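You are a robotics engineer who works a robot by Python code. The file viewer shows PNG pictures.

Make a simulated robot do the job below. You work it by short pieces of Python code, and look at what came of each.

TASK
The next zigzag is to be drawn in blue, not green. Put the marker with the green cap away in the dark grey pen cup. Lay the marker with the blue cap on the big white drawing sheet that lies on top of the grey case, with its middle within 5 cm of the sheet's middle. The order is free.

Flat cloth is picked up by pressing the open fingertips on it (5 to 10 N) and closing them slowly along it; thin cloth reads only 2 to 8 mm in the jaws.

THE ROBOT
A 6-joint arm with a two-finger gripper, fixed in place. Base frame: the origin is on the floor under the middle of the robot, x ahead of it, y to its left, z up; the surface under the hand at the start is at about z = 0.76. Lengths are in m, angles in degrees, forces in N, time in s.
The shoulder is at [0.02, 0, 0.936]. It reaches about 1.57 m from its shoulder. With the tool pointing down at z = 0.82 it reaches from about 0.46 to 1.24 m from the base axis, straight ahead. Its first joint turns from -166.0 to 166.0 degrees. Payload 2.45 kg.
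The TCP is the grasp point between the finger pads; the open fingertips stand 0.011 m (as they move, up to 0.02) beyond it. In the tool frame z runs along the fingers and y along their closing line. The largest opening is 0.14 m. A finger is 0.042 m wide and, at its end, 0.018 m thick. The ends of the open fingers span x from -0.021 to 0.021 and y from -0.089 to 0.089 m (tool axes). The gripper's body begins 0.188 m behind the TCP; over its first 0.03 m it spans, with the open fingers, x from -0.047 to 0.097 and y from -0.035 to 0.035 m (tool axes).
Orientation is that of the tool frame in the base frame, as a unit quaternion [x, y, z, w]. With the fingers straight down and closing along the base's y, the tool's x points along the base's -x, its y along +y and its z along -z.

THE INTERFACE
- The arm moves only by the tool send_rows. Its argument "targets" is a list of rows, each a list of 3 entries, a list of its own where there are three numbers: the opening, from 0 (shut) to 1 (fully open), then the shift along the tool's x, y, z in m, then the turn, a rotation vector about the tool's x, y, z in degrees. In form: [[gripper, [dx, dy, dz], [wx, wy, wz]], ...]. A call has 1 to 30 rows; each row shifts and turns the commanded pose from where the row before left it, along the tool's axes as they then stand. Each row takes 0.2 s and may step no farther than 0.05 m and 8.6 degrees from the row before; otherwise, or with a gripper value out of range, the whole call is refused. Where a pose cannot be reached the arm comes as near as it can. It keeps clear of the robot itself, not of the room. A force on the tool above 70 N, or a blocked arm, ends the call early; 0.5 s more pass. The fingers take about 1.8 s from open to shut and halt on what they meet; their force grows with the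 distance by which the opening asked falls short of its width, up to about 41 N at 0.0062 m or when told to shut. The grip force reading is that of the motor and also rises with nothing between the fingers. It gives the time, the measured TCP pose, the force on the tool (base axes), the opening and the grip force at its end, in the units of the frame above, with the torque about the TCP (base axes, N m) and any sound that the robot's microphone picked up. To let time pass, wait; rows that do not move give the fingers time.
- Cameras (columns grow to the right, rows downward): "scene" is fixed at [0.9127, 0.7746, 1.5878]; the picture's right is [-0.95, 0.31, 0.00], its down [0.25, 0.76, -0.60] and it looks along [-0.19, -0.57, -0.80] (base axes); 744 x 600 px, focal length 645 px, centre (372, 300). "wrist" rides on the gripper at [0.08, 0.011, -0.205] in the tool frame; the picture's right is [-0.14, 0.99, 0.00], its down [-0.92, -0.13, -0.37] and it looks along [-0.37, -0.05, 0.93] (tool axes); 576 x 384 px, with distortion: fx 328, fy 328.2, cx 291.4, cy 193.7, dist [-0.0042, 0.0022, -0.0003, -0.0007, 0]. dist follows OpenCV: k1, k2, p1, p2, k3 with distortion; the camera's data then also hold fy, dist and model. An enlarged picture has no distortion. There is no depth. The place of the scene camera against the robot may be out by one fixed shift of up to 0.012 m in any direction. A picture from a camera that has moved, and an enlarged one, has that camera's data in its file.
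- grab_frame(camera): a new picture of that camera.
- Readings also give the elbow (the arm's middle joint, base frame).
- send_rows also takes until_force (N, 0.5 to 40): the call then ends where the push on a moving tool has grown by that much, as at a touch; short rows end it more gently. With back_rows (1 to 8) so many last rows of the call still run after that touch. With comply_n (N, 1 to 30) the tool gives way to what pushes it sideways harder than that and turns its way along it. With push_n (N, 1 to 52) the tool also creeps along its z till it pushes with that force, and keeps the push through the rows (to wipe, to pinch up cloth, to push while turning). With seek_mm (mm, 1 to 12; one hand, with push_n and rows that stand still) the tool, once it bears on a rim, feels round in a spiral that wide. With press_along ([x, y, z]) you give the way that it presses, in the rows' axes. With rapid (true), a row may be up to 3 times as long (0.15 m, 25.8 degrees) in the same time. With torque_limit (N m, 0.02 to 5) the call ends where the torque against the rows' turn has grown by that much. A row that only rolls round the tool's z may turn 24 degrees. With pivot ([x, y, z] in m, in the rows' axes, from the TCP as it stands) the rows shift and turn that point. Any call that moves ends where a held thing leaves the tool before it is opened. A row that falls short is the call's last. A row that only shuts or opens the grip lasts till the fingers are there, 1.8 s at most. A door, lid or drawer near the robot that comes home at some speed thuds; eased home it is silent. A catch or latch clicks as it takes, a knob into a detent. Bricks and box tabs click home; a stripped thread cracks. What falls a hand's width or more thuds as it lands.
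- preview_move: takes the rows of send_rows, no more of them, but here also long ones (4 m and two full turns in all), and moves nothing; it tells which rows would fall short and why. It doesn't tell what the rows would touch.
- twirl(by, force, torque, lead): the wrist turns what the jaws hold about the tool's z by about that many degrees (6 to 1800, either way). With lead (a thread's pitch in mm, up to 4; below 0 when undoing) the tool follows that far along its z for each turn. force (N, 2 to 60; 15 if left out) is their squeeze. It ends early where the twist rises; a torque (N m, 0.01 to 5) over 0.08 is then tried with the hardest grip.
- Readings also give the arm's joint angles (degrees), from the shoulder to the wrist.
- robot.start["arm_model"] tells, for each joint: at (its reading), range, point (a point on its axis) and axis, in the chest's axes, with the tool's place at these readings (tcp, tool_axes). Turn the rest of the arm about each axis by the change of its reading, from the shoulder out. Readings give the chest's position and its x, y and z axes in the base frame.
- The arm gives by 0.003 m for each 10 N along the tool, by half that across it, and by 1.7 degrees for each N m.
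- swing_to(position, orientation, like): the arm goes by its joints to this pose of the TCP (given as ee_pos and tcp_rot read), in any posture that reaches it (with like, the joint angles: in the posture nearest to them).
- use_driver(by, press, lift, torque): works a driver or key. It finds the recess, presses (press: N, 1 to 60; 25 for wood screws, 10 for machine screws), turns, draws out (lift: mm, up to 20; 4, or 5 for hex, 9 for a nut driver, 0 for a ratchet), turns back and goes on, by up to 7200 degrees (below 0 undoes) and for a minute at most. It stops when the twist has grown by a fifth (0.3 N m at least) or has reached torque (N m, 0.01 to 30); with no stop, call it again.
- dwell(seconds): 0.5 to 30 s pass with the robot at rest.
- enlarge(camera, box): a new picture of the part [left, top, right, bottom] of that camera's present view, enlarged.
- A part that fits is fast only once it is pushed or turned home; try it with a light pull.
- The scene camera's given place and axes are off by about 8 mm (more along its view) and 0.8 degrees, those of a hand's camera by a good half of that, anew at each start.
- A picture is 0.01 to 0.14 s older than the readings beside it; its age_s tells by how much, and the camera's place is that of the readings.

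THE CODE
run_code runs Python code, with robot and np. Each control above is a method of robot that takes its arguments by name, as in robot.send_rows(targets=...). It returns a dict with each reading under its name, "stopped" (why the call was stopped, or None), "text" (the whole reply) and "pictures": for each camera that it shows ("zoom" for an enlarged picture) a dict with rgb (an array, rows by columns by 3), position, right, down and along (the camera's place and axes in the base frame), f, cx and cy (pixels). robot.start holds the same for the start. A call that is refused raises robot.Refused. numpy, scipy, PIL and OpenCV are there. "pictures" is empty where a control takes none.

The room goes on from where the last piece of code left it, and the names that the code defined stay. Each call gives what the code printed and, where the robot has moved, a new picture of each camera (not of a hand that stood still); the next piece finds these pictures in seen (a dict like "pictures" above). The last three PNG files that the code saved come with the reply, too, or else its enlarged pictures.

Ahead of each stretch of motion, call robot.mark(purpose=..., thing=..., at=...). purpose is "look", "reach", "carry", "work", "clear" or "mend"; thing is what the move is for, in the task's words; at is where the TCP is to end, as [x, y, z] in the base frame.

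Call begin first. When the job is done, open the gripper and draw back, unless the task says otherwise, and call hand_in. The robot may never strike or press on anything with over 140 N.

Request:
begin()

```text
The code runs in /workdir/runs/start0.
clock: 0.0
ee_pos: [0.6972, 0.1758, 1.175]
tcp_rot: [-0.001, 1.0, 0.0, 0.0]
wrist_force: [0.1, -0.2, 0.3]
ft_torque: [0.01, 0.0, -0.01]
grip_width: 0.1399
grip_force: 0.1
joint angles: [-14.5, 9.4, 0.0, 98.5, 0.0, 72.0, 14.4]
elbow: [0.1757, 0.04, 1.6191]
chest position: [-0.0002, 0.0001, 0.9367]
chest axes: [[1.0, 0.0004, -0.0001], [-0.0004, 1.0, 0.0], [0.0001, 0.0, 1.0]]
at 0 s; pictures: scene, wrist
```

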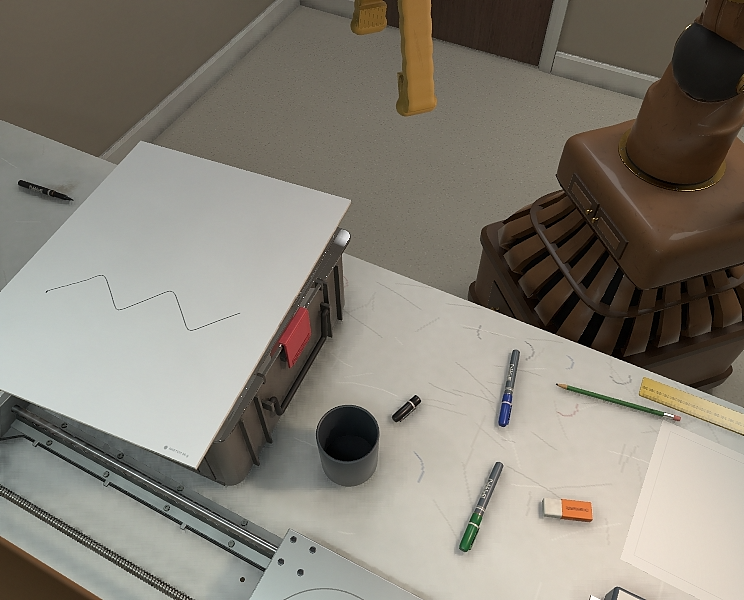

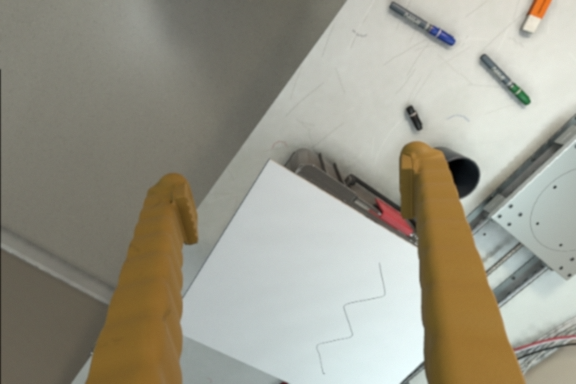

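```python
import numpy as np, cv2
from PIL import Image
print({k:v for k,v in robot.start.items() if k not in('pictures',)})
for c,p in robot.start['pictures'].items():
    print(c,{k:v for k,v in p.items() if k!='rgb'})
S0=robot.start['pictures']['scene']; W0=robot.start['pictures']['wrist']
z1=robot.enlarge(camera='scene',box=[420,330,620,570])
print({k:v for k,v in z1['pictures']['zoom'].items() if k!='rgb'}, z1['pictures']['zoom']['rgb'].shape)
z2=robot.enlarge(camera='wrist',box=[370,0,570,140])
print({k:v for k,v in z2['pictures']['zoom'].items() if k!='rgb'}, z2['pictures']['zoom']['rgb'].shape)
z3=robot.enlarge(camera='scene',box=[280,380,430,500])
```

```text
{'stopped': None, 'text': 'clock: 0.0\nee_pos: [0.6972, 0.1758, 1.175]\ntcp_rot: [-0.001, 1.0, 0.0, 0.0]\nwrist_force: [0.1, -0.2, 0.3]\nft_torque: [0.01, 0.0, -0.01]\ngrip_width: 0.1399\ngrip_force: 0.1\njoint angles: [-14.5, 9.4, 0.0, 98.5, 0.0, 72.0, 14.4]\nelbow: [0.1757, 0.04, 1.6191]\nchest position: [-0.0002, 0.0001, 0.9367]\nchest axes: [[1.0, 0.0004, -0.0001], [-0.0004, 1.0, 0.0], [0.0001, 0.0, 1.0]]', 'clock': 0.0, 'ee_pos': [0.6972, 0.1758, 1.175], 'tcp_rot': [-0.001, 1.0, 0.0, 0.0], 'wrist_force': [0.1, -0.2, 0.3], 'ft_torque': [0.01, 0.0, -0.01], 'grip_width': 0.1399, 'grip_force': 0.1, 'joint angles': [-14.5, 9.4, 0.0, 98.5, 0.0, 72.0, 14.4], 'elbow': [0.1757, 0.04, 1.6191], 'chest position': [-0.0002, 0.0001, 0.9367], 'chest axes': [[1.0, 0.0004, -0.0001], [-0.0004, 1.0, 0.0], [0.0001, 0.0, 1.0]], 'arm_model': {'at': [-14.49, 9.45, 0.0, 98.51, 0.0, 72.03, 14.45], 'range': [[-164.0, 164.0], [-84.0, 118.0], [0.0, 0.0], [2.0, 147.0], [-164.0, 164.0], [-115.0, 115.0], [-172.0, 172.0]], 'point': [[0.0199, 0.0, -0.2169], [0.0199, 0.0, 0.0003], [0.0533, 0.0086, 0.2074], [0.1771, 0.0406, 0.6829], [0.3535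, 0.0862, 0.6744], [0.698, 0.1752, 0.5591], [0.698, 0.1752, 0.4891]], 'axis': [[0.0001, 0.0, -1.0], [-0.2503, 0.9682, 0.0], [0.0, 0.0, 0.0], [-0.2503, 0.9682, 0.0], [0.921, 0.2381, -0.3082], [-0.2503, 0.9682, 0.0001], [0.0003, 0.0002, -1.0]], 'slides': [False, False, False, False, False, False, False], 'tcp': [0.6981, 0.1753, 0.2391], 'tool_axes': [[-1.0, -0.0008, -0.0003], [-0.0008, 1.0, 0.0002], [0.0003, 0.0002, -1.0]]}}
scene {'position': array([0.9127, 0.7746, 1.5878]), 'right': array([-0.9499,  0.3127,  0.    ]), 'down': array([ 0.2508,  0.7618, -0.5973]), 'along': array([-0.1868, -0.5674, -0.802 ]), 'f': 644.6, 'cx': 372.0, 'cy': 300.0, 'age_s': 0.038}
wrist {'position': array([0.6161, 0.1866, 1.3794]), 'right': array([1.361e-01, 9.907e-01, 3.000e-04]), 'down': array([ 0.9205, -0.1267,  0.3694]), 'along': array([ 0.366 , -0.05  , -0.9292]), 'f': 328.0, 'cx': 291.4, 'cy': 193.7, 'fy': 328.2, 'dist': array([-0.0042,  0.0022, -0.0003, -0.0007,  0.    ]), 'model': 'radial', 'age_s': 0.024}
{'position': array([0.9127, 0.7746, 1.5878]), 'right': array([-0.9499,  0.3127,  0.    ]), 'down': array([ 0.2508,  0.7618, -0.5973]), 'along': array([-0.1868, -0.5674, -0.802 ]), 'f': 1611.6, 'cx': 2.0, 'cy': -75.0, 'age_s': 0.038} (600, 744, 3)
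{'position': array([0.6161, 0.1866, 1.3794]), 'right': array([1.361e-01, 9.907e-01, 3.000e-04]), 'down': array([ 0.9205, -0.1267,  0.3694]), 'along': array([ 0.366 , -0.05  , -0.9292]), 'f': 897.5, 'cx': -202.3, 'cy': 530.7, 'age_s': 0.024} (384, 576, 3)
at 0 s; pictures: 002_zoom.png, 003_zoom.png, 004_zoom.png
```

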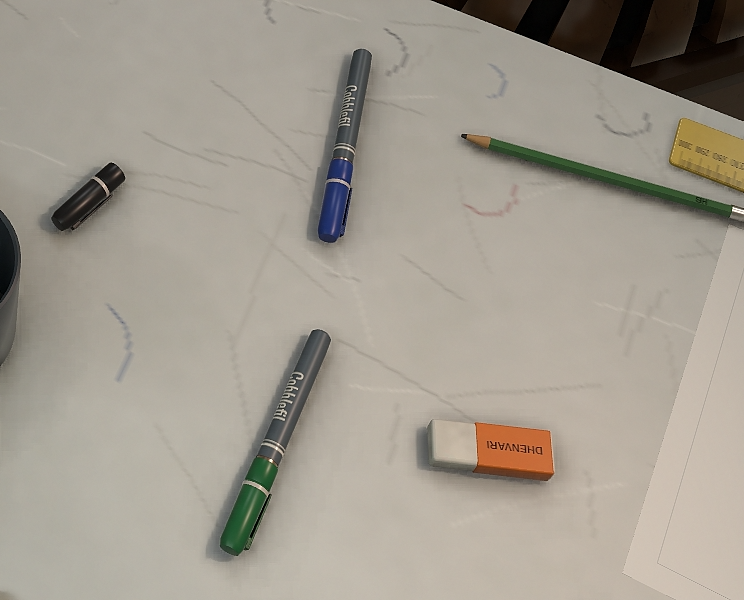

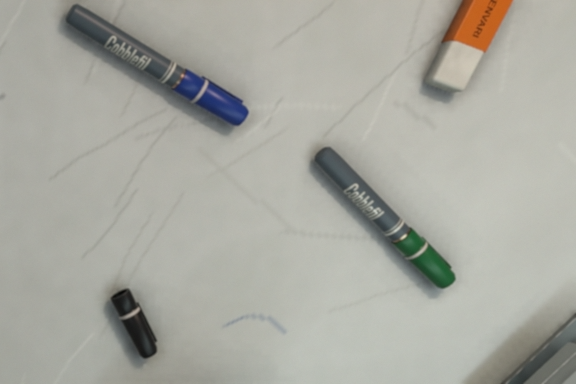

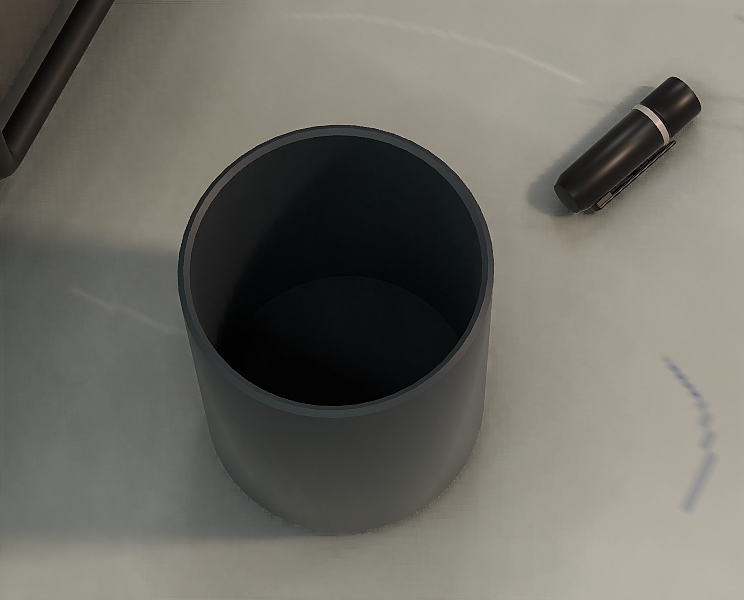

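```python
from scipy.spatial.transform import Rotation as Rot
def ray(p,u,v):
    x=(u-p['cx'])/p['f']; y=(v-p['cy'])/p.get('fy',p['f'])
    if 'dist' in p:
        q=cv2.undistortPoints(np.array([[[x,y]]],float),np.eye(3),np.array(p['dist'],float))[0,0]; x,y=q
    d=p['along']+x*p['right']+y*p['down']
    return np.array(p['position']),d/np.linalg.norm(d)
def onz(p,u,v,z):
    o,d=ray(p,u,v); return o+d*(z-o[2])/d[2]
def tri(*obs):
    A=np.zeros((3,3));b=np.zeros(3);rs=[]
    for p,u,v in obs:
        o,d=ray(p,u,v);M=np.eye(3)-np.outer(d,d);A+=M;b+=M@o;rs.append((o,M))
    X=np.linalg.solve(A,b)
    return X,[round(float(np.linalg.norm(M@(X-o))),4) for o,M in rs]
def proj(p,X):
    d=np.array(X)-p['position']; z=d@p['along']
    return np.array([p['cx']+p['f']*(d@p['right'])/z,p['cy']+p.get('fy',p['f'])*(d@p['down'])/z])
np.set_printoptions(precision=4,suppress=True)
Z1=z1['pictures']['zoom'];Z2=z2['pictures']['zoom'];Z3=z3['pictures']['zoom']
for n,a,b in [('blue tail',(363,52),(70,13)),('blue cap',(328,239),(246,116)),('green tail',(321,333),(320,152)),('green cap',(229,551),(448,284)),('blackcap open',(117,170),(120,294)),('blackcap end',(58,224),(150,355))]:
    print(n,tri((Z1,*a),(Z2,*b)),onz(Z1,*a,0.768),onz(Z2,*b,0.768))
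print('sheet corner',tri((S0,351,200),(W0,270,160)))
print('zig end',tri((S0,240,314),(W0,380,263)))
print('zig start',tri((S0,46,292),(W0,324,374)))
print('zig',tri((S0,189,330),(W0,385,295)))
print('zig',tri((S0,173,292),(W0,344,305)))
zs=[robot.enlarge(camera='scene',box=b)['pictures']['zoom'] for b in ([0,120,372,480],)]
zw=robot.enlarge(camera='wrist',box=[380,120,520,220])['pictures']['zoom']
zw2=robot.enlarge(camera='wrist',box=[150,130,480,384])['pictures']['zoom']
```

```text
blue tail (array([0.5506, 0.3573, 0.7777]), [0.0003, 0.0003]) [0.546  0.3524 0.768 ] [0.5499 0.3599 0.768 ]
blue cap (array([0.6213, 0.4614, 0.7786]), [0.0006, 0.0006]) [0.618  0.4571 0.768 ] [0.6209 0.4665 0.768 ]
green tail (array([0.6477, 0.5087, 0.7769]), [0.0001, 0.0001]) [0.6449 0.5057 0.768 ] [0.6481 0.5135 0.768 ]
green cap (array([0.7388, 0.5964, 0.7789]), [0.0007, 0.0007]) [0.7358 0.5943 0.768 ] [0.7416 0.6035 0.768 ]
blackcap open (array([0.7167, 0.3853, 0.7784]), [0.0002, 0.0002]) [0.7139 0.3804 0.768 ] [0.7186 0.3886 0.768 ]
blackcap end (array([0.7594, 0.4056, 0.7772]), [0.0006, 0.0006]) [0.7571 0.4017 0.768 ] [0.7622 0.4086 0.768 ]
sheet corner (array([0.7351, 0.1405, 0.9413]), [0.0001, 0.0001])
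zig end (array([0.9237, 0.2855, 0.9403]), [0.0007, 0.0007])
zig start (array([1.1502, 0.1746, 0.9406]), [0.0012, 0.0012])
zig (array([0.9865, 0.2909, 0.9414]), [0.0002, 0.0002])
zig (array([0.9981, 0.2235, 0.9392]), [0.0014, 0.0014])
at 0 s; pictures: 005_zoom.png, 006_zoom.png, 007_zoom.png
```

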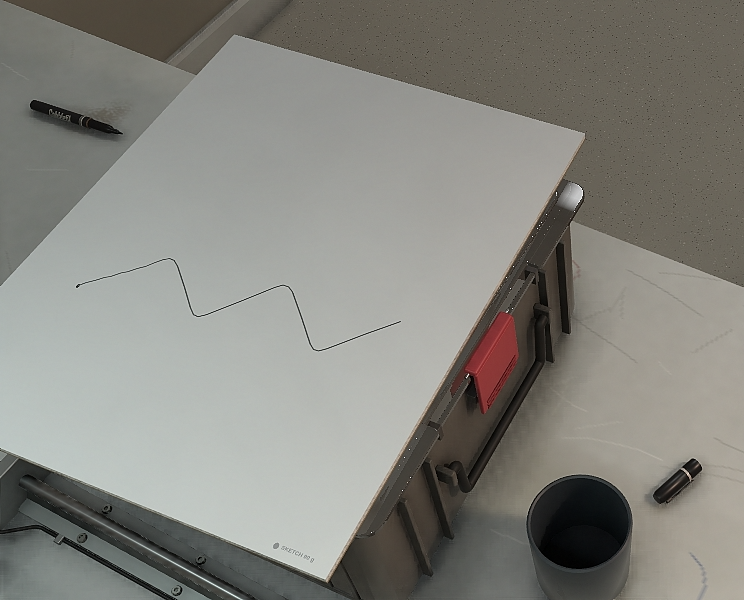

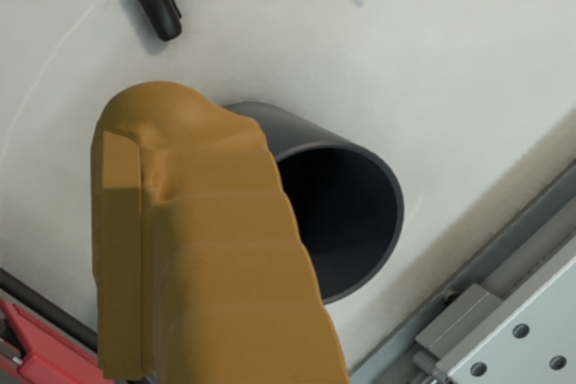

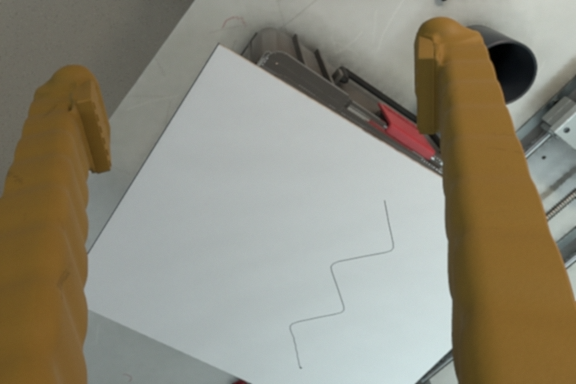

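```python
ZS=zs[0]
for z in (0.93,0.94):
    A=onz(ZS,585,133,z);B=onz(ZS,235,35,z);C=onz(ZS,327,580,z)
    print(A,B,C,np.linalg.norm(A-B),np.linalg.norm(A-C),np.degrees(np.arccos((B-A)@(C-A)/np.linalg.norm(A-B)/np.linalg.norm(A-C))),(B+C)/2)
from scipy.optimize import least_squares
rimS=[(338,125),(178,272),(493,268),(336,417),(225,168),(447,168),(225,375),(449,374)]
rimW=[(404,208),(375,155),(325,140),(280,151),(381,263),(335,301)]
def res(x):
    r=[]
    for p,pts in((Z3,rimS),(zw,rimW)):
        for u,v in pts:
            r.append(np.linalg.norm(onz(p,u,v,x[2])[:2]-x[:2])-x[3])
    return r
s=least_squares(res,[0.83,0.5,0.87,0.04]);print(s.x,np.array(s.fun))
for z in (0.76,0.768):
    print([np.linalg.norm(onz(Z3,u,v,z)[:2]-s.x[:2]) for u,v in[(335,534),(250,497),(440,497)]])
# marker diameter
print(np.linalg.norm(onz(Z1,303,352,0.777)-onz(Z1,322,360,0.777)), np.linalg.norm(onz(Z1,240,494,0.777)-onz(Z1,263,504,0.777)))
a=robot.enlarge(camera='scene',box=[430,450,550,560])
b=robot.enlarge(camera='scene',box=[450,335,570,440])
c=robot.enlarge(camera='scene',box=[320,0,470,125])
ZG=a['pictures']['zoom'];ZB=b['pictures']['zoom'];ZF=c['pictures']['zoom']
```

```text
[0.732 0.129 0.93 ] [ 1.0049 -0.0969  0.93  ] [1.0072 0.4627 0.93  ] 0.354259553758058 0.4325325562447113 90.09596492548398 [1.006  0.1829 0.93  ]
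[0.7347 0.1388 0.94  ] [ 1.0035 -0.0836  0.94  ] [1.0058 0.4674 0.94  ] 0.3488740330259502 0.4259571145261843 90.09596492548394 [1.0046 0.1919 0.94  ]
[0.8343 0.4399 0.8534 0.0391] [ 0.     -0.0003  0.0002 -0.      0.0001 -0.0003 -0.0006  0.0009  0.0004
 -0.0008 -0.0003  0.0004 -0.0007  0.001 ]
[np.float64(0.03314336371843367), np.float64(0.0339170496999233), np.float64(0.03453231938441258)]
[np.float64(0.036111381838939645), np.float64(0.03571008099109651), np.float64(0.03668564678829809)]
0.010393606886165101 0.011992396369176556
at 0 s; pictures: 008_zoom.png, 009_zoom.png, 010_zoom.png
```

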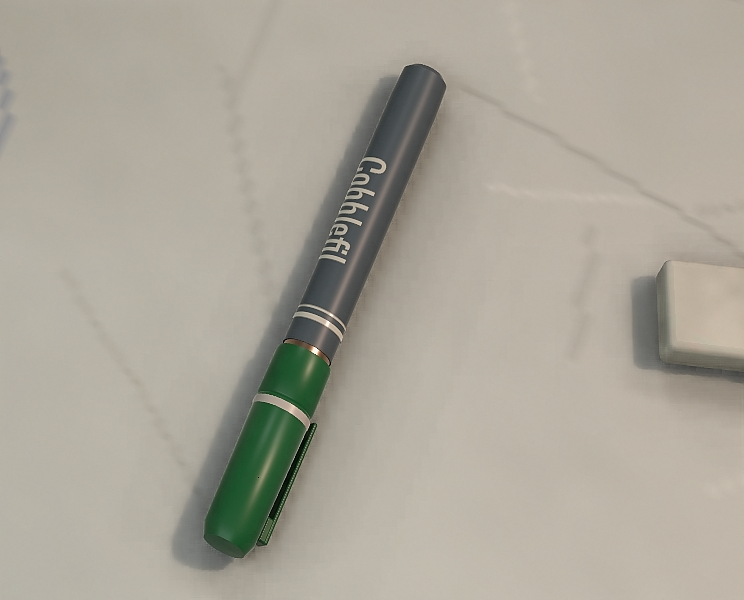

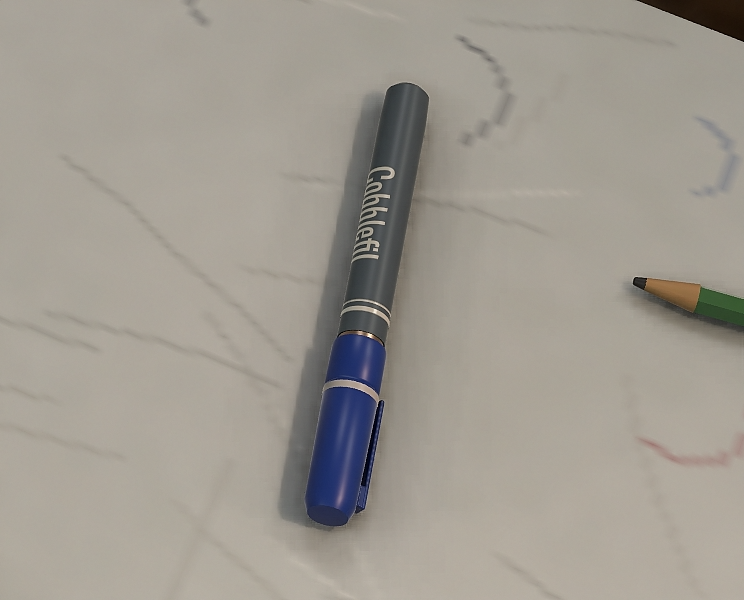

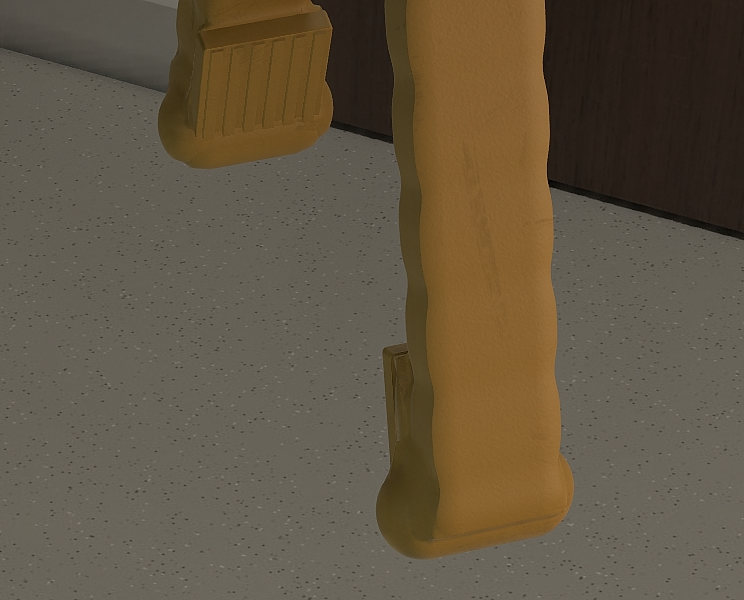

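```python
from scipy.spatial.transform import Slerp
from scipy.interpolate import CubicSpline
state={'r':robot.start}
def pose(r=None):
    r=r or state['r']; return np.array(r['ee_pos'],float),Rot.from_quat(r['tcp_rot'])
def Rdown(az,tilt=0):
    # tool -x toward azimuth az; tilt>0 pitches -x downward
    return Rot.from_euler('z',az,degrees=True)*Rot.from_euler('y',tilt,degrees=True)*Rot.from_quat([0,1,0,0])
def bez(P,t):
    P=[np.array(p,float) for p in P]
    Q=[np.outer(np.ones_like(t),p) for p in P]
    while len(Q)>1: Q=[(1-t)[:,None]*a+t[:,None]*b for a,b in zip(Q[:-1],Q[1:])]
    return Q[0]
def sm(x): x=np.clip(x,0,1); return x*x*(3-2*x)
def plan(ctrl,R1,g0,g1=None,rot=(0,1),step=0.042,rstep=7.5,start=None,nmin=3):
    p0,R0=start or pose()
    g1=g0 if g1 is None else g1
    t=np.linspace(0,1,600);P=bez([p0]+list(ctrl),t)
    s=np.r_[0,np.cumsum(np.linalg.norm(np.diff(P,axis=0),axis=1))];L=s[-1];s/=L
    sl=Slerp([0,1],Rot.concatenate([R0,R1]))
    for n in range(nmin,61):
        k=(np.arange(n)+0.5); ra=min(3,n/2)
        v=np.minimum(1,np.minimum(k/ra,(n-k)/ra));u=np.r_[0,np.cumsum(v)]/v.sum();u=np.clip(u,0,1)
        ps=np.c_[[np.interp(u,s,P[:,i]) for i in range(3)]].T
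        w=np.clip((u-rot[0])/(rot[1]-rot[0]),0,1)
        if rot!=(0,1): w=0.5*w+0.5*sm(w)
        Rs=sl(w)
        dp=np.linalg.norm(np.diff(ps,axis=0),axis=1).max()
        dr=np.degrees((Rs[:-1].inv()*Rs[1:]).magnitude()).max()
        if dp<=step and dr<=rstep:break
    rows=[]
    for i in range(n):
        rows.append([float(g1),[float(x) for x in Rs[i].inv().apply(ps[i+1]-ps[i])],[float(x) for x in (Rs[i].inv()*Rs[i+1]).as_rotvec(degrees=True)]])
    return rows,ps,Rs
def send(rows,**k):
    r=robot.send_rows(targets=rows,**k);state['r']=r;print(r['text']);return r
bm=np.array([0.586,0.410])
rows,ps,Rs=plan([[0.63,0.36,1.12],[*bm,1.0],[*bm,0.86]],Rdown(55.8),0.36,rot=(0,0.9))
print(len(rows));print(ps)
print(robot.preview_move(targets=rows)['text'])
f1=robot.enlarge(camera='wrist',box=[120,150,260,270])['pictures']['zoom']
f2=robot.enlarge(camera='wrist',box=[350,120,490,240])['pictures']['zoom']
```

```text
14
[[0.6972 0.1758 1.175 ]
 [0.695  0.1819 1.1731]
 [0.6882 0.2    1.1671]
 [0.6768 0.2295 1.1556]
 [0.663  0.2635 1.1388]
 [0.6491 0.2955 1.1185]
 [0.6355 0.3247 1.0941]
 [0.6226 0.3503 1.0657]
 [0.611  0.3716 1.0334]
 [0.6013 0.388  0.9978]
 [0.5938 0.3995 0.9598]
 [0.5888 0.4065 0.9204]
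 [0.5865 0.4093 0.8869]
 [0.586  0.41   0.8667]
 [0.586  0.41   0.86  ]]
every row is in reach
at 0 s; pictures: scene, wrist, 012_zoom.png, 013_zoom.png
```

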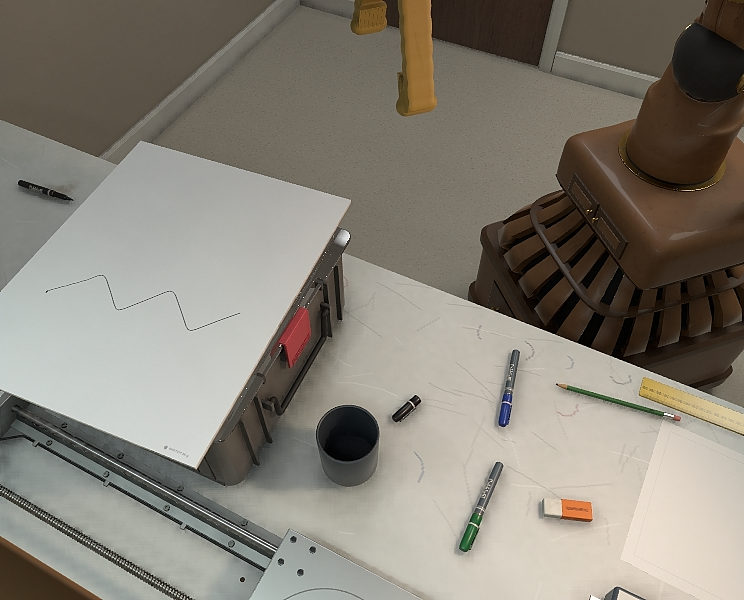

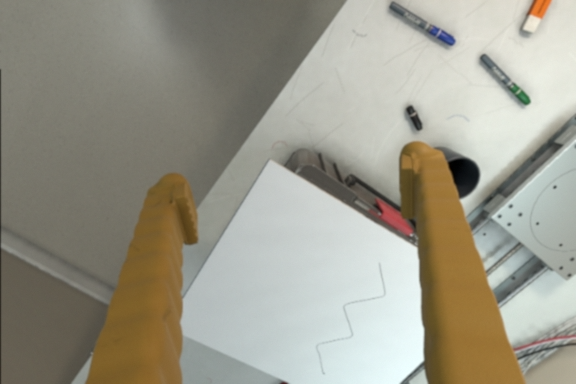

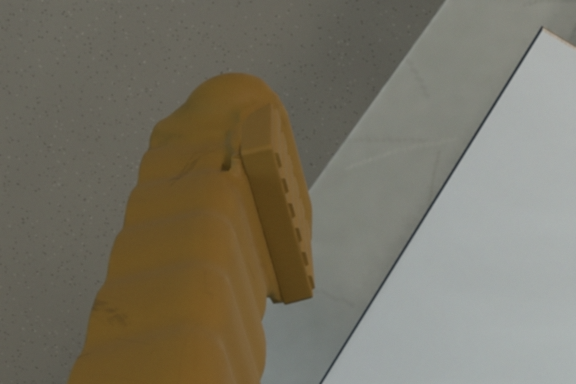

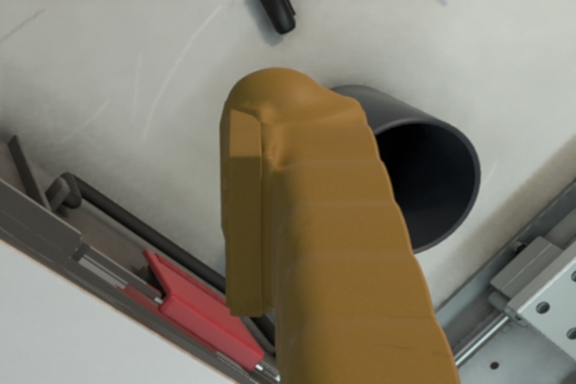

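```python
robot.mark(purpose='reach',thing='marker with the blue cap',at=[0.586,0.410,0.785])
rows,ps,Rs=plan([[0.63,0.36,1.12],[*bm,1.0],[*bm,0.845]],Rdown(55.8),0.32,rot=(0,0.9))
r=send(rows)
```

```text
clock: 3.4
ee_pos: [0.5884, 0.4102, 0.8441]
tcp_rot: [-0.466, 0.885, -0.001, 0.001]
wrist_force: [0.0, 0.9, 0.0]
ft_torque: [0.04, 0.01, -0.01]
grip_width: 0.0449
grip_force: 0.2
joint angles: [-35.8, 23.0, 0.0, 118.1, 0.0, 38.8, -19.7]
elbow: [0.2759, 0.1879, 1.5601]
joints allow a turn about the tool's z of: [190.0, -150.0]
chest position: [-0.0002, 0.0002, 0.9367]
chest axes: [[1.0, 0.0004, -0.0001], [-0.0004, 1.0, -0.0001], [0.0001, 0.0001, 1.0]]
at 3 s; pictures: scene, wrist
```

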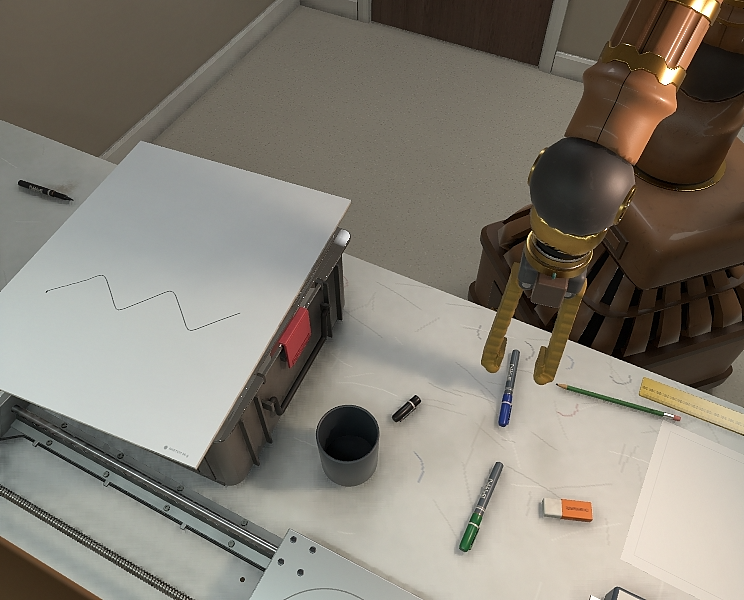

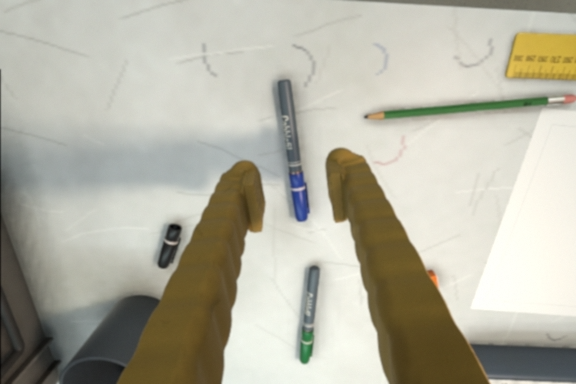

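```python
W1=seen['wrist'];S1=seen['scene'];r1=state['r']
w1a=robot.enlarge(camera='wrist',box=[180,70,420,230])['pictures']['zoom']
w1b=robot.enlarge(camera='wrist',box=[130,215,370,375])['pictures']['zoom']
s1a=robot.enlarge(camera='scene',box=[455,310,585,435])['pictures']['zoom']
```

```text
at 3 s; pictures: 017_zoom.png, 018_zoom.png, 019_zoom.png
```

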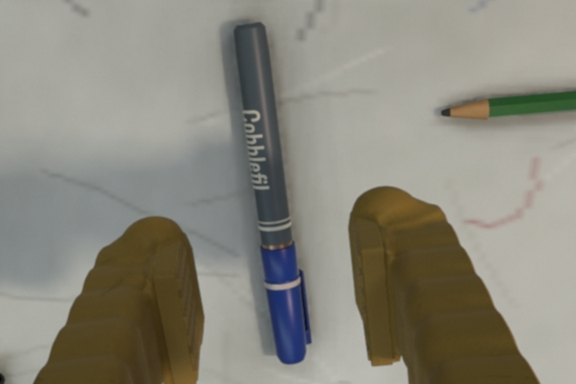

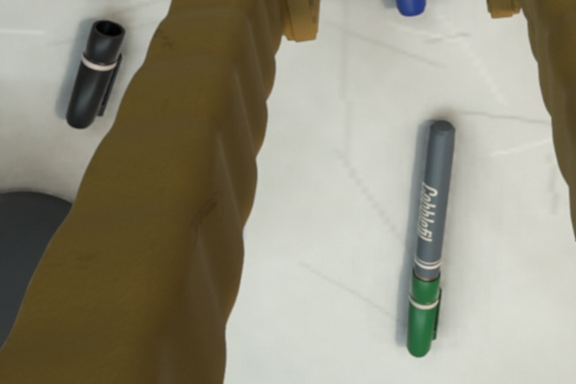

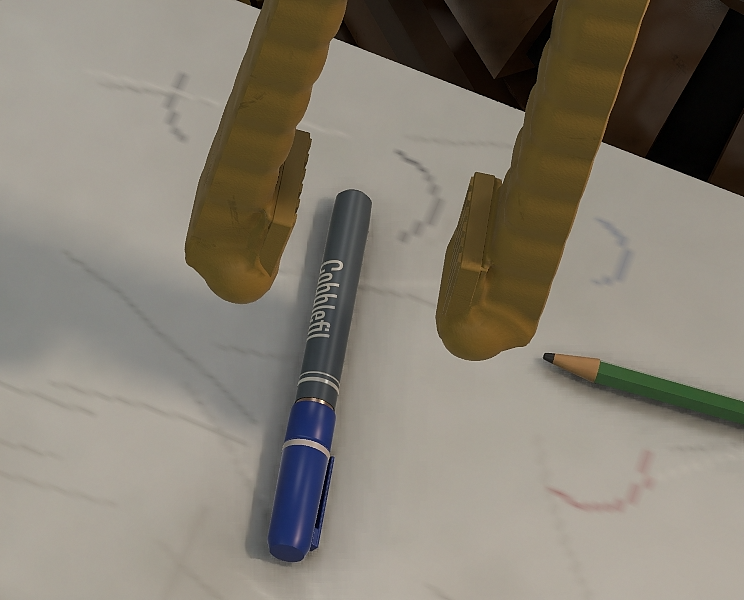

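```python
for n,o0,o1,os in [('blue ring',(Z2,181,80),(w1a,277,246),(ZB,362,334)),('blue band',(Z2,203,92),(w1a,283,287),(ZB,352,384)),('blue tail',(Z2,70,13),(w1a,249,25),(ZB,408,88)),('blue end',(Z2,246,116),(w1a,293,361),(ZB,328,516)),
   ('green ring',(Z2,403,236),(w1b,426,278),(ZG,309,347)),('green band',(Z2,419,252),(w1b,423,306),(ZG,283,403)),('green tail',(Z2,320,152),(w1b,442,126),(ZG,425,72)),('green end',(Z2,448,284),(w1b,418,354),(ZG,225,548))]:
    print(n,'ww',tri(o0,o1),'ws',tri(o1,os),'all',tri(o0,o1,os))
print('pencil',tri((w1a,442,113),(ZB,634,282)))
print('dia',np.linalg.norm(onz(w1a,258,215,0.772)-onz(w1a,289,212,0.772)),np.linalg.norm(onz(w1a,264,275,0.772)-onz(w1a,298,272,0.772)))
p,R=pose()
for n,a,b in [('padR top corner far',(w1a,371,364),(s1a,462,266)),('padR top near',(w1a,358,250),(s1a,475,172))]:
    X,e=tri(a,b);print(n,R.inv().apply(X-p),e)
for q in ([0,0,0],[-0.012,0.031,0.011],[-0.012,-0.031,0.011],[0.012,0.031,0.011],[0.012,-0.031,0.011]):
    print(q,proj(s1a,p+R.apply(q)),proj(w1a,p+R.apply(q)))
```

```text
blue ring ww (array([0.5943, 0.4218, 0.7737]), [0.0023, 0.0023]) ws (array([0.5924, 0.4185, 0.7779]), [0.0003, 0.0003]) all (array([0.5937, 0.4196, 0.7801]), [0.0026, 0.0024, 0.0003])
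blue band ww (array([0.6031, 0.4351, 0.774 ]), [0.0021, 0.0021]) ws (array([0.6012, 0.4312, 0.7796]), [0.0005, 0.0005]) all (array([0.6023, 0.4322, 0.7816]), [0.0024, 0.0023, 0.0005])
blue tail ww (array([0.5495, 0.357 , 0.7754]), [0.0014, 0.0014]) ws (array([0.5488, 0.356 , 0.7756]), [0.0006, 0.0006]) all (array([0.5497, 0.3567, 0.7771]), [0.0013, 0.0015, 0.0003])
blue end ww (array([0.6204, 0.4609, 0.7747]), [0.0023, 0.0023]) ws (array([0.62  , 0.4589, 0.7737]), [0.0, 0.0]) all (array([0.6204, 0.4601, 0.7761]), [0.0024, 0.0022, 0.0006])
green ring ww (array([0.7066, 0.5674, 0.7703]), [0.0016, 0.0016]) ws (array([0.7019, 0.5607, 0.777 ]), [0.0006, 0.0006]) all (array([0.7031, 0.5617, 0.7786]), [0.0027, 0.0022, 0.0012])
green band ww (array([0.718 , 0.5781, 0.7715]), [0.0015, 0.0015]) ws (array([0.713 , 0.571 , 0.7784]), [0.0005, 0.0005]) all (array([0.7142, 0.572 , 0.78  ]), [0.0027, 0.0022, 0.0011])
green tail ww (array([0.6482, 0.5113, 0.768 ]), [0.0019, 0.0019]) ws (array([0.6462, 0.507 , 0.7721]), [0.0001, 0.0001]) all (array([0.6469, 0.508 , 0.7738]), [0.0022, 0.002, 0.0004])
green end ww (array([0.7418, 0.6015, 0.7688]), [0.0013, 0.0013]) ws (array([0.7373, 0.5954, 0.7742]), [0.0006, 0.0006]) all (array([0.7383, 0.5963, 0.7756]), [0.0023, 0.0019, 0.0011])
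pencil (array([0.5184, 0.4231, 0.7707]), [0.0002, 0.0002])
dia 0.011337900995006367 0.012798525296062072
padR top corner far [-0.0127  0.0245 -0.0277] [0.0006, 0.0006]
padR top near [ 0.0179  0.024  -0.0282] [0.0005, 0.0005]
[0, 0, 0] [356.9087 257.4758] [269.3215 289.6352]
[-0.012, 0.031, 0.011] [454.3129 340.6068] [378.2645 300.221 ]
[-0.012, -0.031, 0.011] [233.4929 286.2813] [172.2736 326.4806]
[0.012, 0.031, 0.011] [465.5723 269.1273] [371.1473 222.9217]
[0.012, -0.031, 0.011] [248.0622 216.4741] [157.272  251.2329]
at 3 s; pictures: none, as the robot has not moved
```

```python
p,R=pose()
t_=onz(w1a,249,24,0.769);e_=onz(w1a,293,362,0.769)
ub=(e_-t_)/np.linalg.norm(e_-t_);azb=np.degrees(np.arctan2(ub[1],ub[0]))
gb=(t_+e_)/2-0.007*ub-0.002*R.apply([0,1,0])
print(t_,e_,np.linalg.norm(e_-t_),azb,gb)
robot.mark(purpose='reach',thing='marker with the blue cap',at=[float(gb[0]),float(gb[1]),0.783])
rows,ps,Rs=plan([[gb[0],gb[1],0.82],[gb[0],gb[1],0.793]],Rdown(azb),0.32,step=0.02)
r=send(rows)
r=send([[0.32,[0,0,0.0015],[0,0,0]]]*12,until_force=2.0)
```

```text
[0.5485 0.3562 0.769 ] [0.6217 0.4611 0.769 ] 0.12788207492141632 55.053482308552134 [0.5827 0.4018 0.769 ]
clock: 4.5
ee_pos: [0.5838, 0.401, 0.7932]
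tcp_rot: [-0.463, 0.887, 0.0, 0.001]
wrist_force: [-0.6, -0.5, 0.1]
ft_torque: [-0.02, 0.0, -0.01]
grip_width: 0.0449
grip_force: 0.0
joint angles: [-35.5, 25.7, 0.0, 120.8, 0.0, 33.4, -19.7]
elbow: [0.3027, 0.2004, 1.5449]
joints allow a turn about the tool's z of: [190.0, -150.0]
chest position: [-0.0002, 0.0002, 0.9367]
chest axes: [[1.0, 0.0004, -0.0001], [-0.0004, 1.0, -0.0001], [0.0001, 0.0001, 1.0]]
clock: 7.3
ee_pos: [0.582, 0.4017, 0.7796]
tcp_rot: [-0.463, 0.886, 0.0, 0.001]
wrist_force: [-0.2, 0.0, 1.5]
ft_torque: [-0.02, 0.01, 0.02]
grip_width: 0.0449
grip_force: 0.1
joint angles: [-35.5, 26.6, 0.0, 121.2, 0.0, 32.1, -19.6]
elbow: [0.3111, 0.2074, 1.5411]
joints allow a turn about the tool's z of: [190.0, -150.0]
chest position: [-0.0002, 0.0002, 0.9367]
chest axes: [[1.0, 0.0004, -0.0001], [-0.0004, 1.0, -0.0001], [0.0001, 0.0001, 1.0]]
stopped in row 11: the force on the tool changed by as much as was asked; the commanded pose now lies on the row's line, as far along as the tool got
at 7 s; pictures: scene, wrist
```

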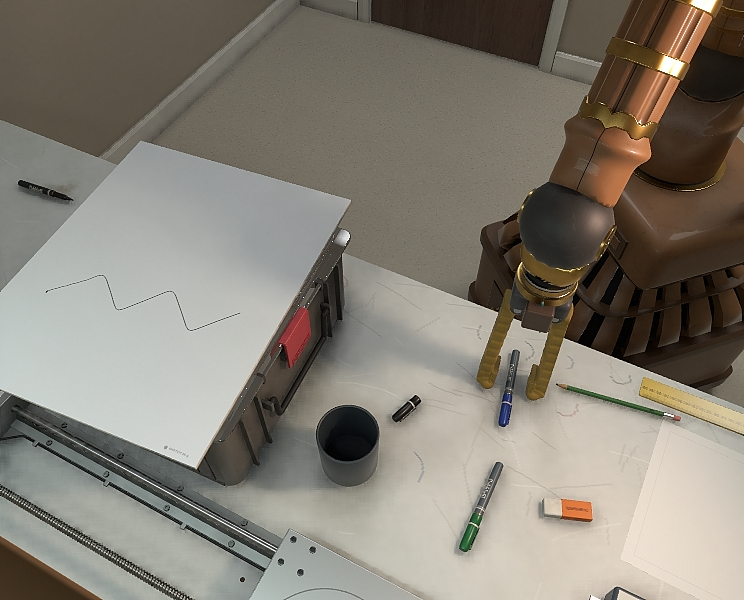

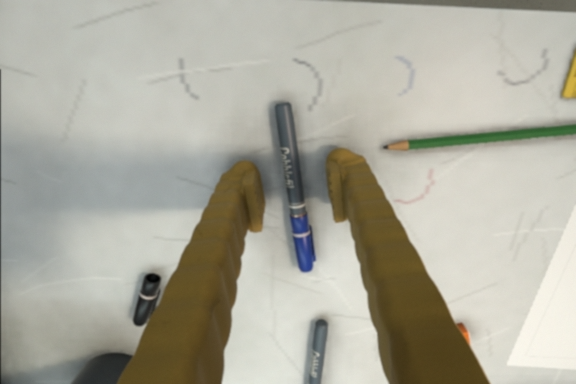

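```python
W2=seen['wrist']
w2a=robot.enlarge(camera='wrist',box=[160,95,440,280])['pictures']['zoom']
r=send([[0.0,[0,0,-0.0012],[0,0,0]],[0.0,[0,0,0],[0,0,0]]])
w3a=robot.enlarge(camera='wrist',box=[160,95,440,280])['pictures']['zoom']
s3a=robot.enlarge(camera='scene',box=[450,330,575,435])['pictures']['zoom']
```

```text
clock: 8.3
ee_pos: [0.5806, 0.4021, 0.7811]
tcp_rot: [-0.463, 0.886, 0.001, 0.0]
wrist_force: [-0.3, 0.2, 0.3]
ft_torque: [-0.01, -0.02, -0.03]
grip_width: 0.0102
grip_force: 15.2
joint angles: [-35.6, 26.6, 0.0, 121.3, 0.0, 32.1, -19.5]
elbow: [0.3062, 0.2076, 1.54]
joints allow a turn about the tool's z of: [190.0, -150.0]
chest position: [-0.0002, 0.0002, 0.9367]
chest axes: [[1.0, 0.0004, -0.0001], [-0.0004, 1.0, -0.0001], [0.0001, 0.0001, 1.0]]
at 8 s; pictures: scene, wrist, 023_zoom.png, 025_zoom.png, 026_zoom.png
```

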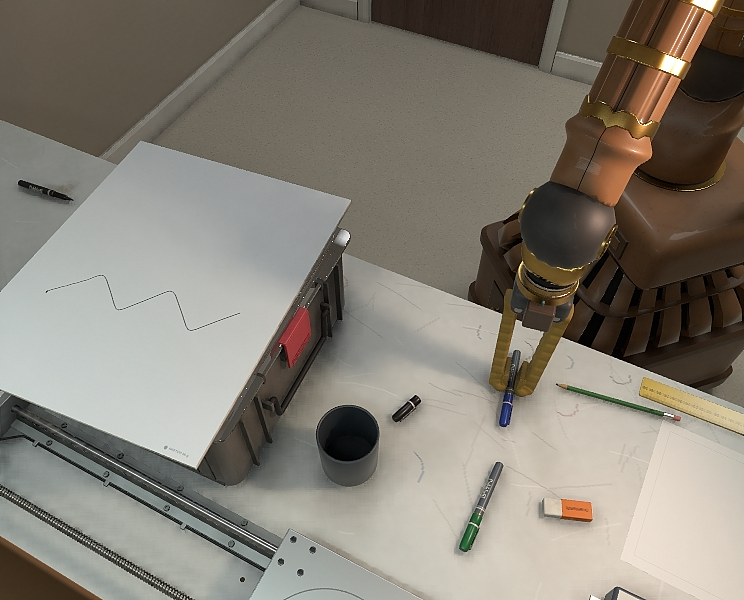

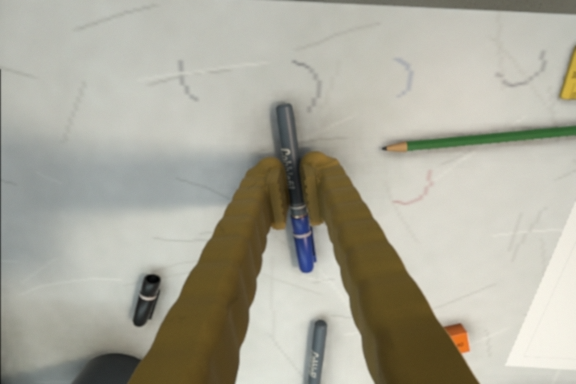

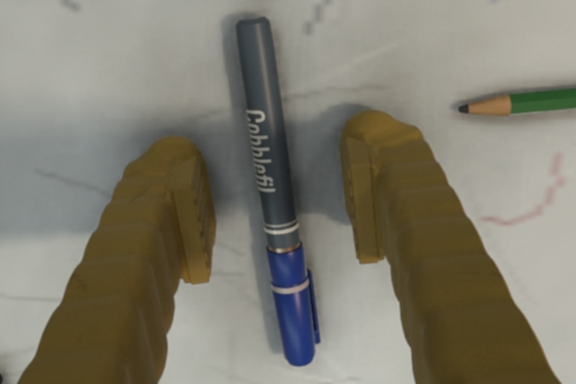

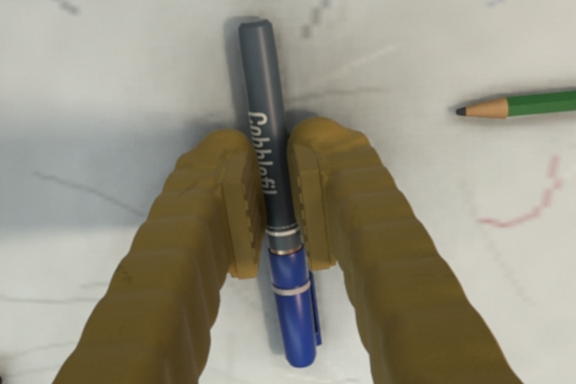

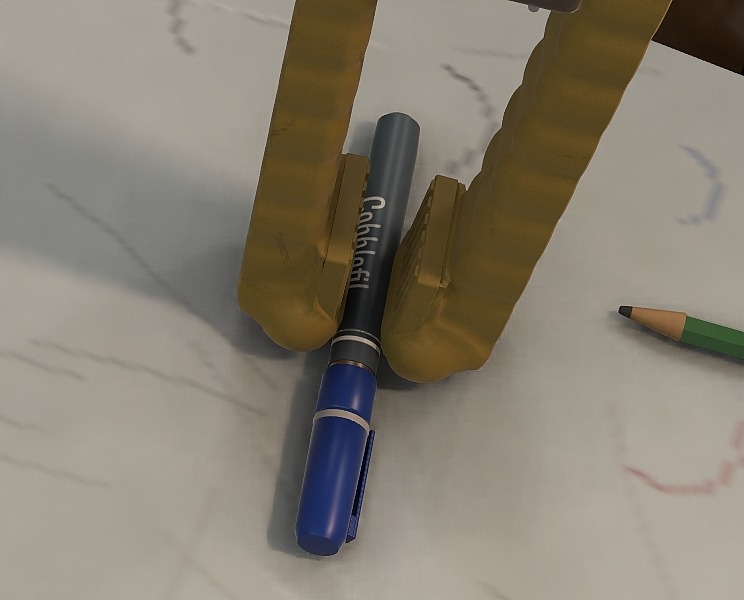

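```python
robot.mark(purpose='carry',thing='marker with the blue cap',at=[1.002,0.18,0.953])
r=send([[0.0,[0,0,-d],[0,0,0]] for d in (0.002,0.006,0.010,0.012)])
w4a=robot.enlarge(camera='wrist',box=[160,95,440,280])['pictures']['zoom']
```

```text
clock: 9.5
ee_pos: [0.5812, 0.4017, 0.8104]
tcp_rot: [-0.463, 0.886, 0.001, 0.001]
wrist_force: [-0.3, 0.4, -0.6]
ft_torque: [-0.02, 0.0, 0.02]
grip_width: 0.0103
grip_force: 39.9
joint angles: [-35.5, 24.5, 0.0, 120.4, 0.0, 35.0, -19.6]
elbow: [0.2884, 0.1942, 1.5531]
joints allow a turn about the tool's z of: [190.0, -150.0]
chest position: [-0.0002, 0.0002, 0.9367]
chest axes: [[1.0, 0.0004, -0.0001], [-0.0004, 1.0, -0.0001], [0.0001, 0.0001, 1.0]]
at 10 s; pictures: scene, wrist, 029_zoom.png
```

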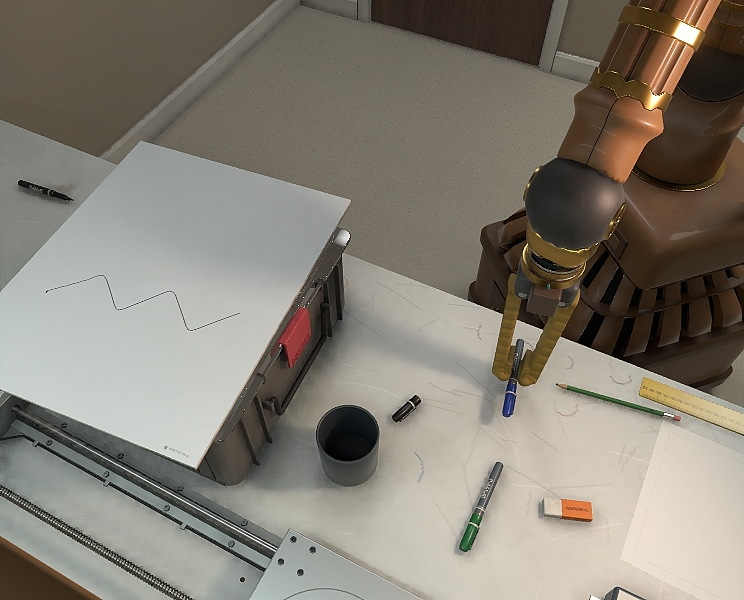

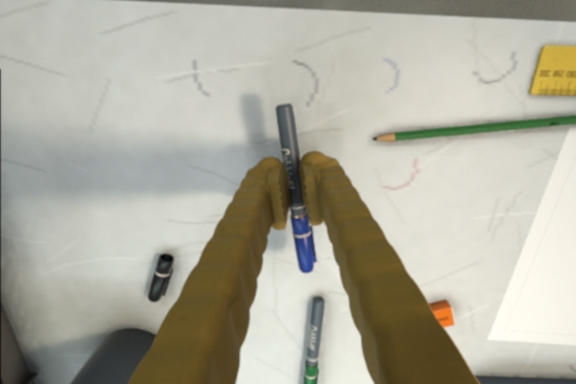

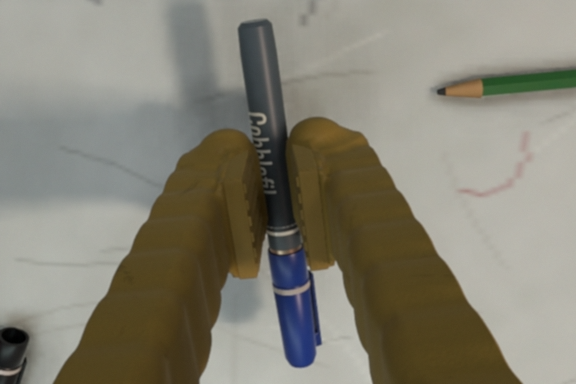

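```python
W4=seen['wrist'];r4=state['r']
mid=np.array([1.005,0.189]);az=46
tg=mid-0.008*np.array([np.cos(np.radians(az)),np.sin(np.radians(az))])
rows,ps,Rs=plan([[0.59,0.395,1.07],[0.93,0.22,1.09],[*tg,0.985]],Rdown(az),0.0,step=0.04)
print(ps)
n_=np.array([-0.771,0.636]);print([(round(float((q[:2]-[0.735,0.139])@n_),3),round(float(q[2]),3)) for q in ps])
pv=robot.preview_move(targets=rows)['text'];print(pv)
assert 'every row' in pv
r=send(rows)
```

```text
[[0.5812 0.4017 0.8104]
 [0.5815 0.4015 0.8167]
 [0.5832 0.4005 0.8357]
 [0.589  0.3972 0.8668]
 [0.6012 0.3906 0.9023]
 [0.6189 0.3813 0.9347]
 [0.6415 0.3694 0.963 ]
 [0.6678 0.3556 0.9868]
 [0.6969 0.3404 1.0062]
 [0.728  0.3243 1.0213]
 [0.7604 0.3075 1.0325]
 [0.7936 0.2903 1.0399]
 [0.8272 0.2728 1.0438]
 [0.8611 0.2552 1.0441]
 [0.8948 0.2378 1.0406]
 [0.9279 0.2206 1.0328]
 [0.9596 0.2041 1.0195]
 [0.9836 0.1916 1.003 ]
 [0.9959 0.1851 0.9899]
 [0.9994 0.1832 0.985 ]]
[(0.286, 0.81), (0.285, 0.817), (0.283, 0.836), (0.277, 0.867), (0.263, 0.902), (0.244, 0.935), (0.219, 0.963), (0.19, 0.987), (0.157, 1.006), (0.123, 1.021), (0.088, 1.032), (0.051, 1.04), (0.014, 1.044), (-0.023, 1.044), (-0.06, 1.041), (-0.097, 1.033), (-0.132, 1.02), (-0.158, 1.003), (-0.172, 0.99), (-0.176, 0.985)]
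every row is in reach
clock: 13.7
ee_pos: [1.0014, 0.1837, 0.9843]
tcp_rot: [-0.394, 0.919, 0.0, -0.002]
wrist_force: [-0.1, 0.5, -0.5]
ft_torque: [-0.02, 0.01, 0.0]
grip_width: 0.0103
grip_force: 40.3
joint angles: [-10.6, 38.1, 0.0, 73.0, 0.1, 69.2, -35.7]
elbow: [0.4824, 0.0853, 1.4595]
joints allow a turn about the tool's z of: [200.0, -130.0]
chest position: [-0.0002, 0.0002, 0.9367]
chest axes: [[1.0, 0.0004, -0.0001], [-0.0004, 1.0, -0.0001], [0.0001, 0.0001, 1.0]]
at 14 s; pictures: scene, wrist
```

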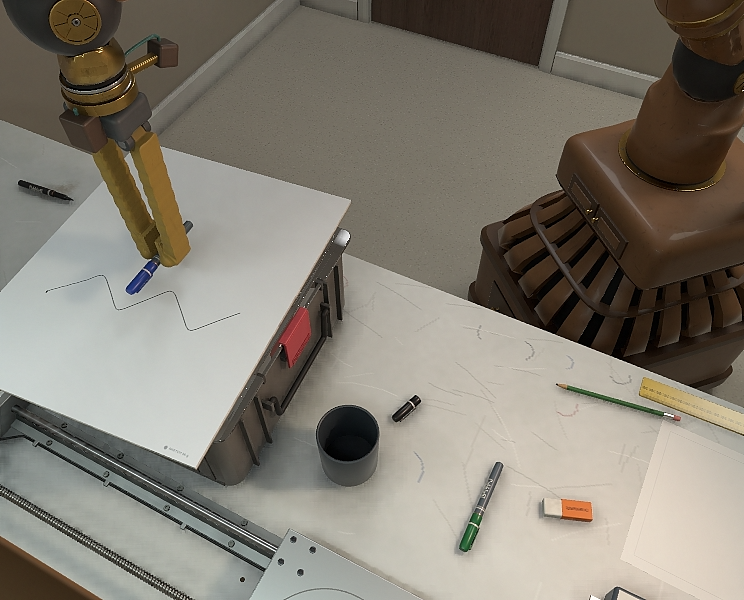

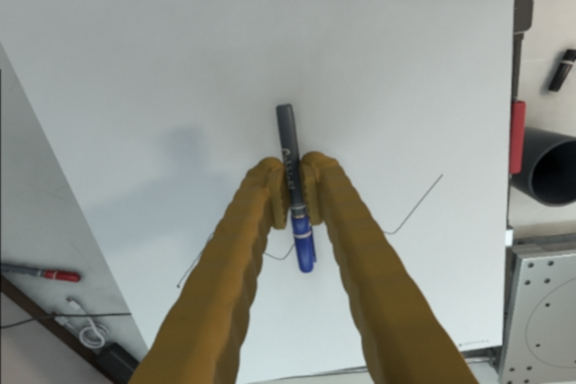

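```python
W5=seen['wrist'];S5=seen['scene'];r5=state['r']
print('zig end',tri((W5,442,175),(zw2,385,201)),tri((W5,442,175),(ZS,400,321)))
print('zig start',tri((W5,178,286),(zw2,300,368)),tri((W5,178,286),(ZS,78,286)))
print('corner C',tri((W5,502,345),(ZS,327,580)))
z=0.936
A=onz(zw2,219,44,z);C=onz(W5,502,345,z);E=onz(W5,60,172,z);E2=onz(W5,140,335,z)
u=(C-A)/np.linalg.norm(C-A);v=np.array([u[1],-u[0],0]);print(A,C,(E-A)@v,(E2-A)@v,'mid',(A+C)/2+v*((E-A)@v)/2)
w5a=robot.enlarge(camera='wrist',box=[420,105,576,225])['pictures']['zoom']
s5a=robot.enlarge(camera='scene',box=[0,0,260,300])['pictures']['zoom']
s5b=robot.enlarge(camera='scene',box=[100,200,220,300])['pictures']['zoom']
```

```text
zig end (array([0.9268, 0.284 , 0.9353]), [0.0019, 0.0019]) (array([0.9245, 0.2812, 0.9365]), [0.0017, 0.0017])
zig start (array([1.1524, 0.171 , 0.9381]), [0.0019, 0.0019]) (array([1.1513, 0.17  , 0.9358]), [0.0013, 0.0013])
corner C (array([1.0089, 0.4653, 0.9366]), [0.0026, 0.0026])
[0.7352 0.1397 0.936 ] [1.0118 0.4665 0.936 ] 0.3568917948072689 0.35544275880972037 mid [1.0097 0.1878 0.936 ]
at 14 s; pictures: 034_zoom.png, 035_zoom.png, 036_zoom.png
```

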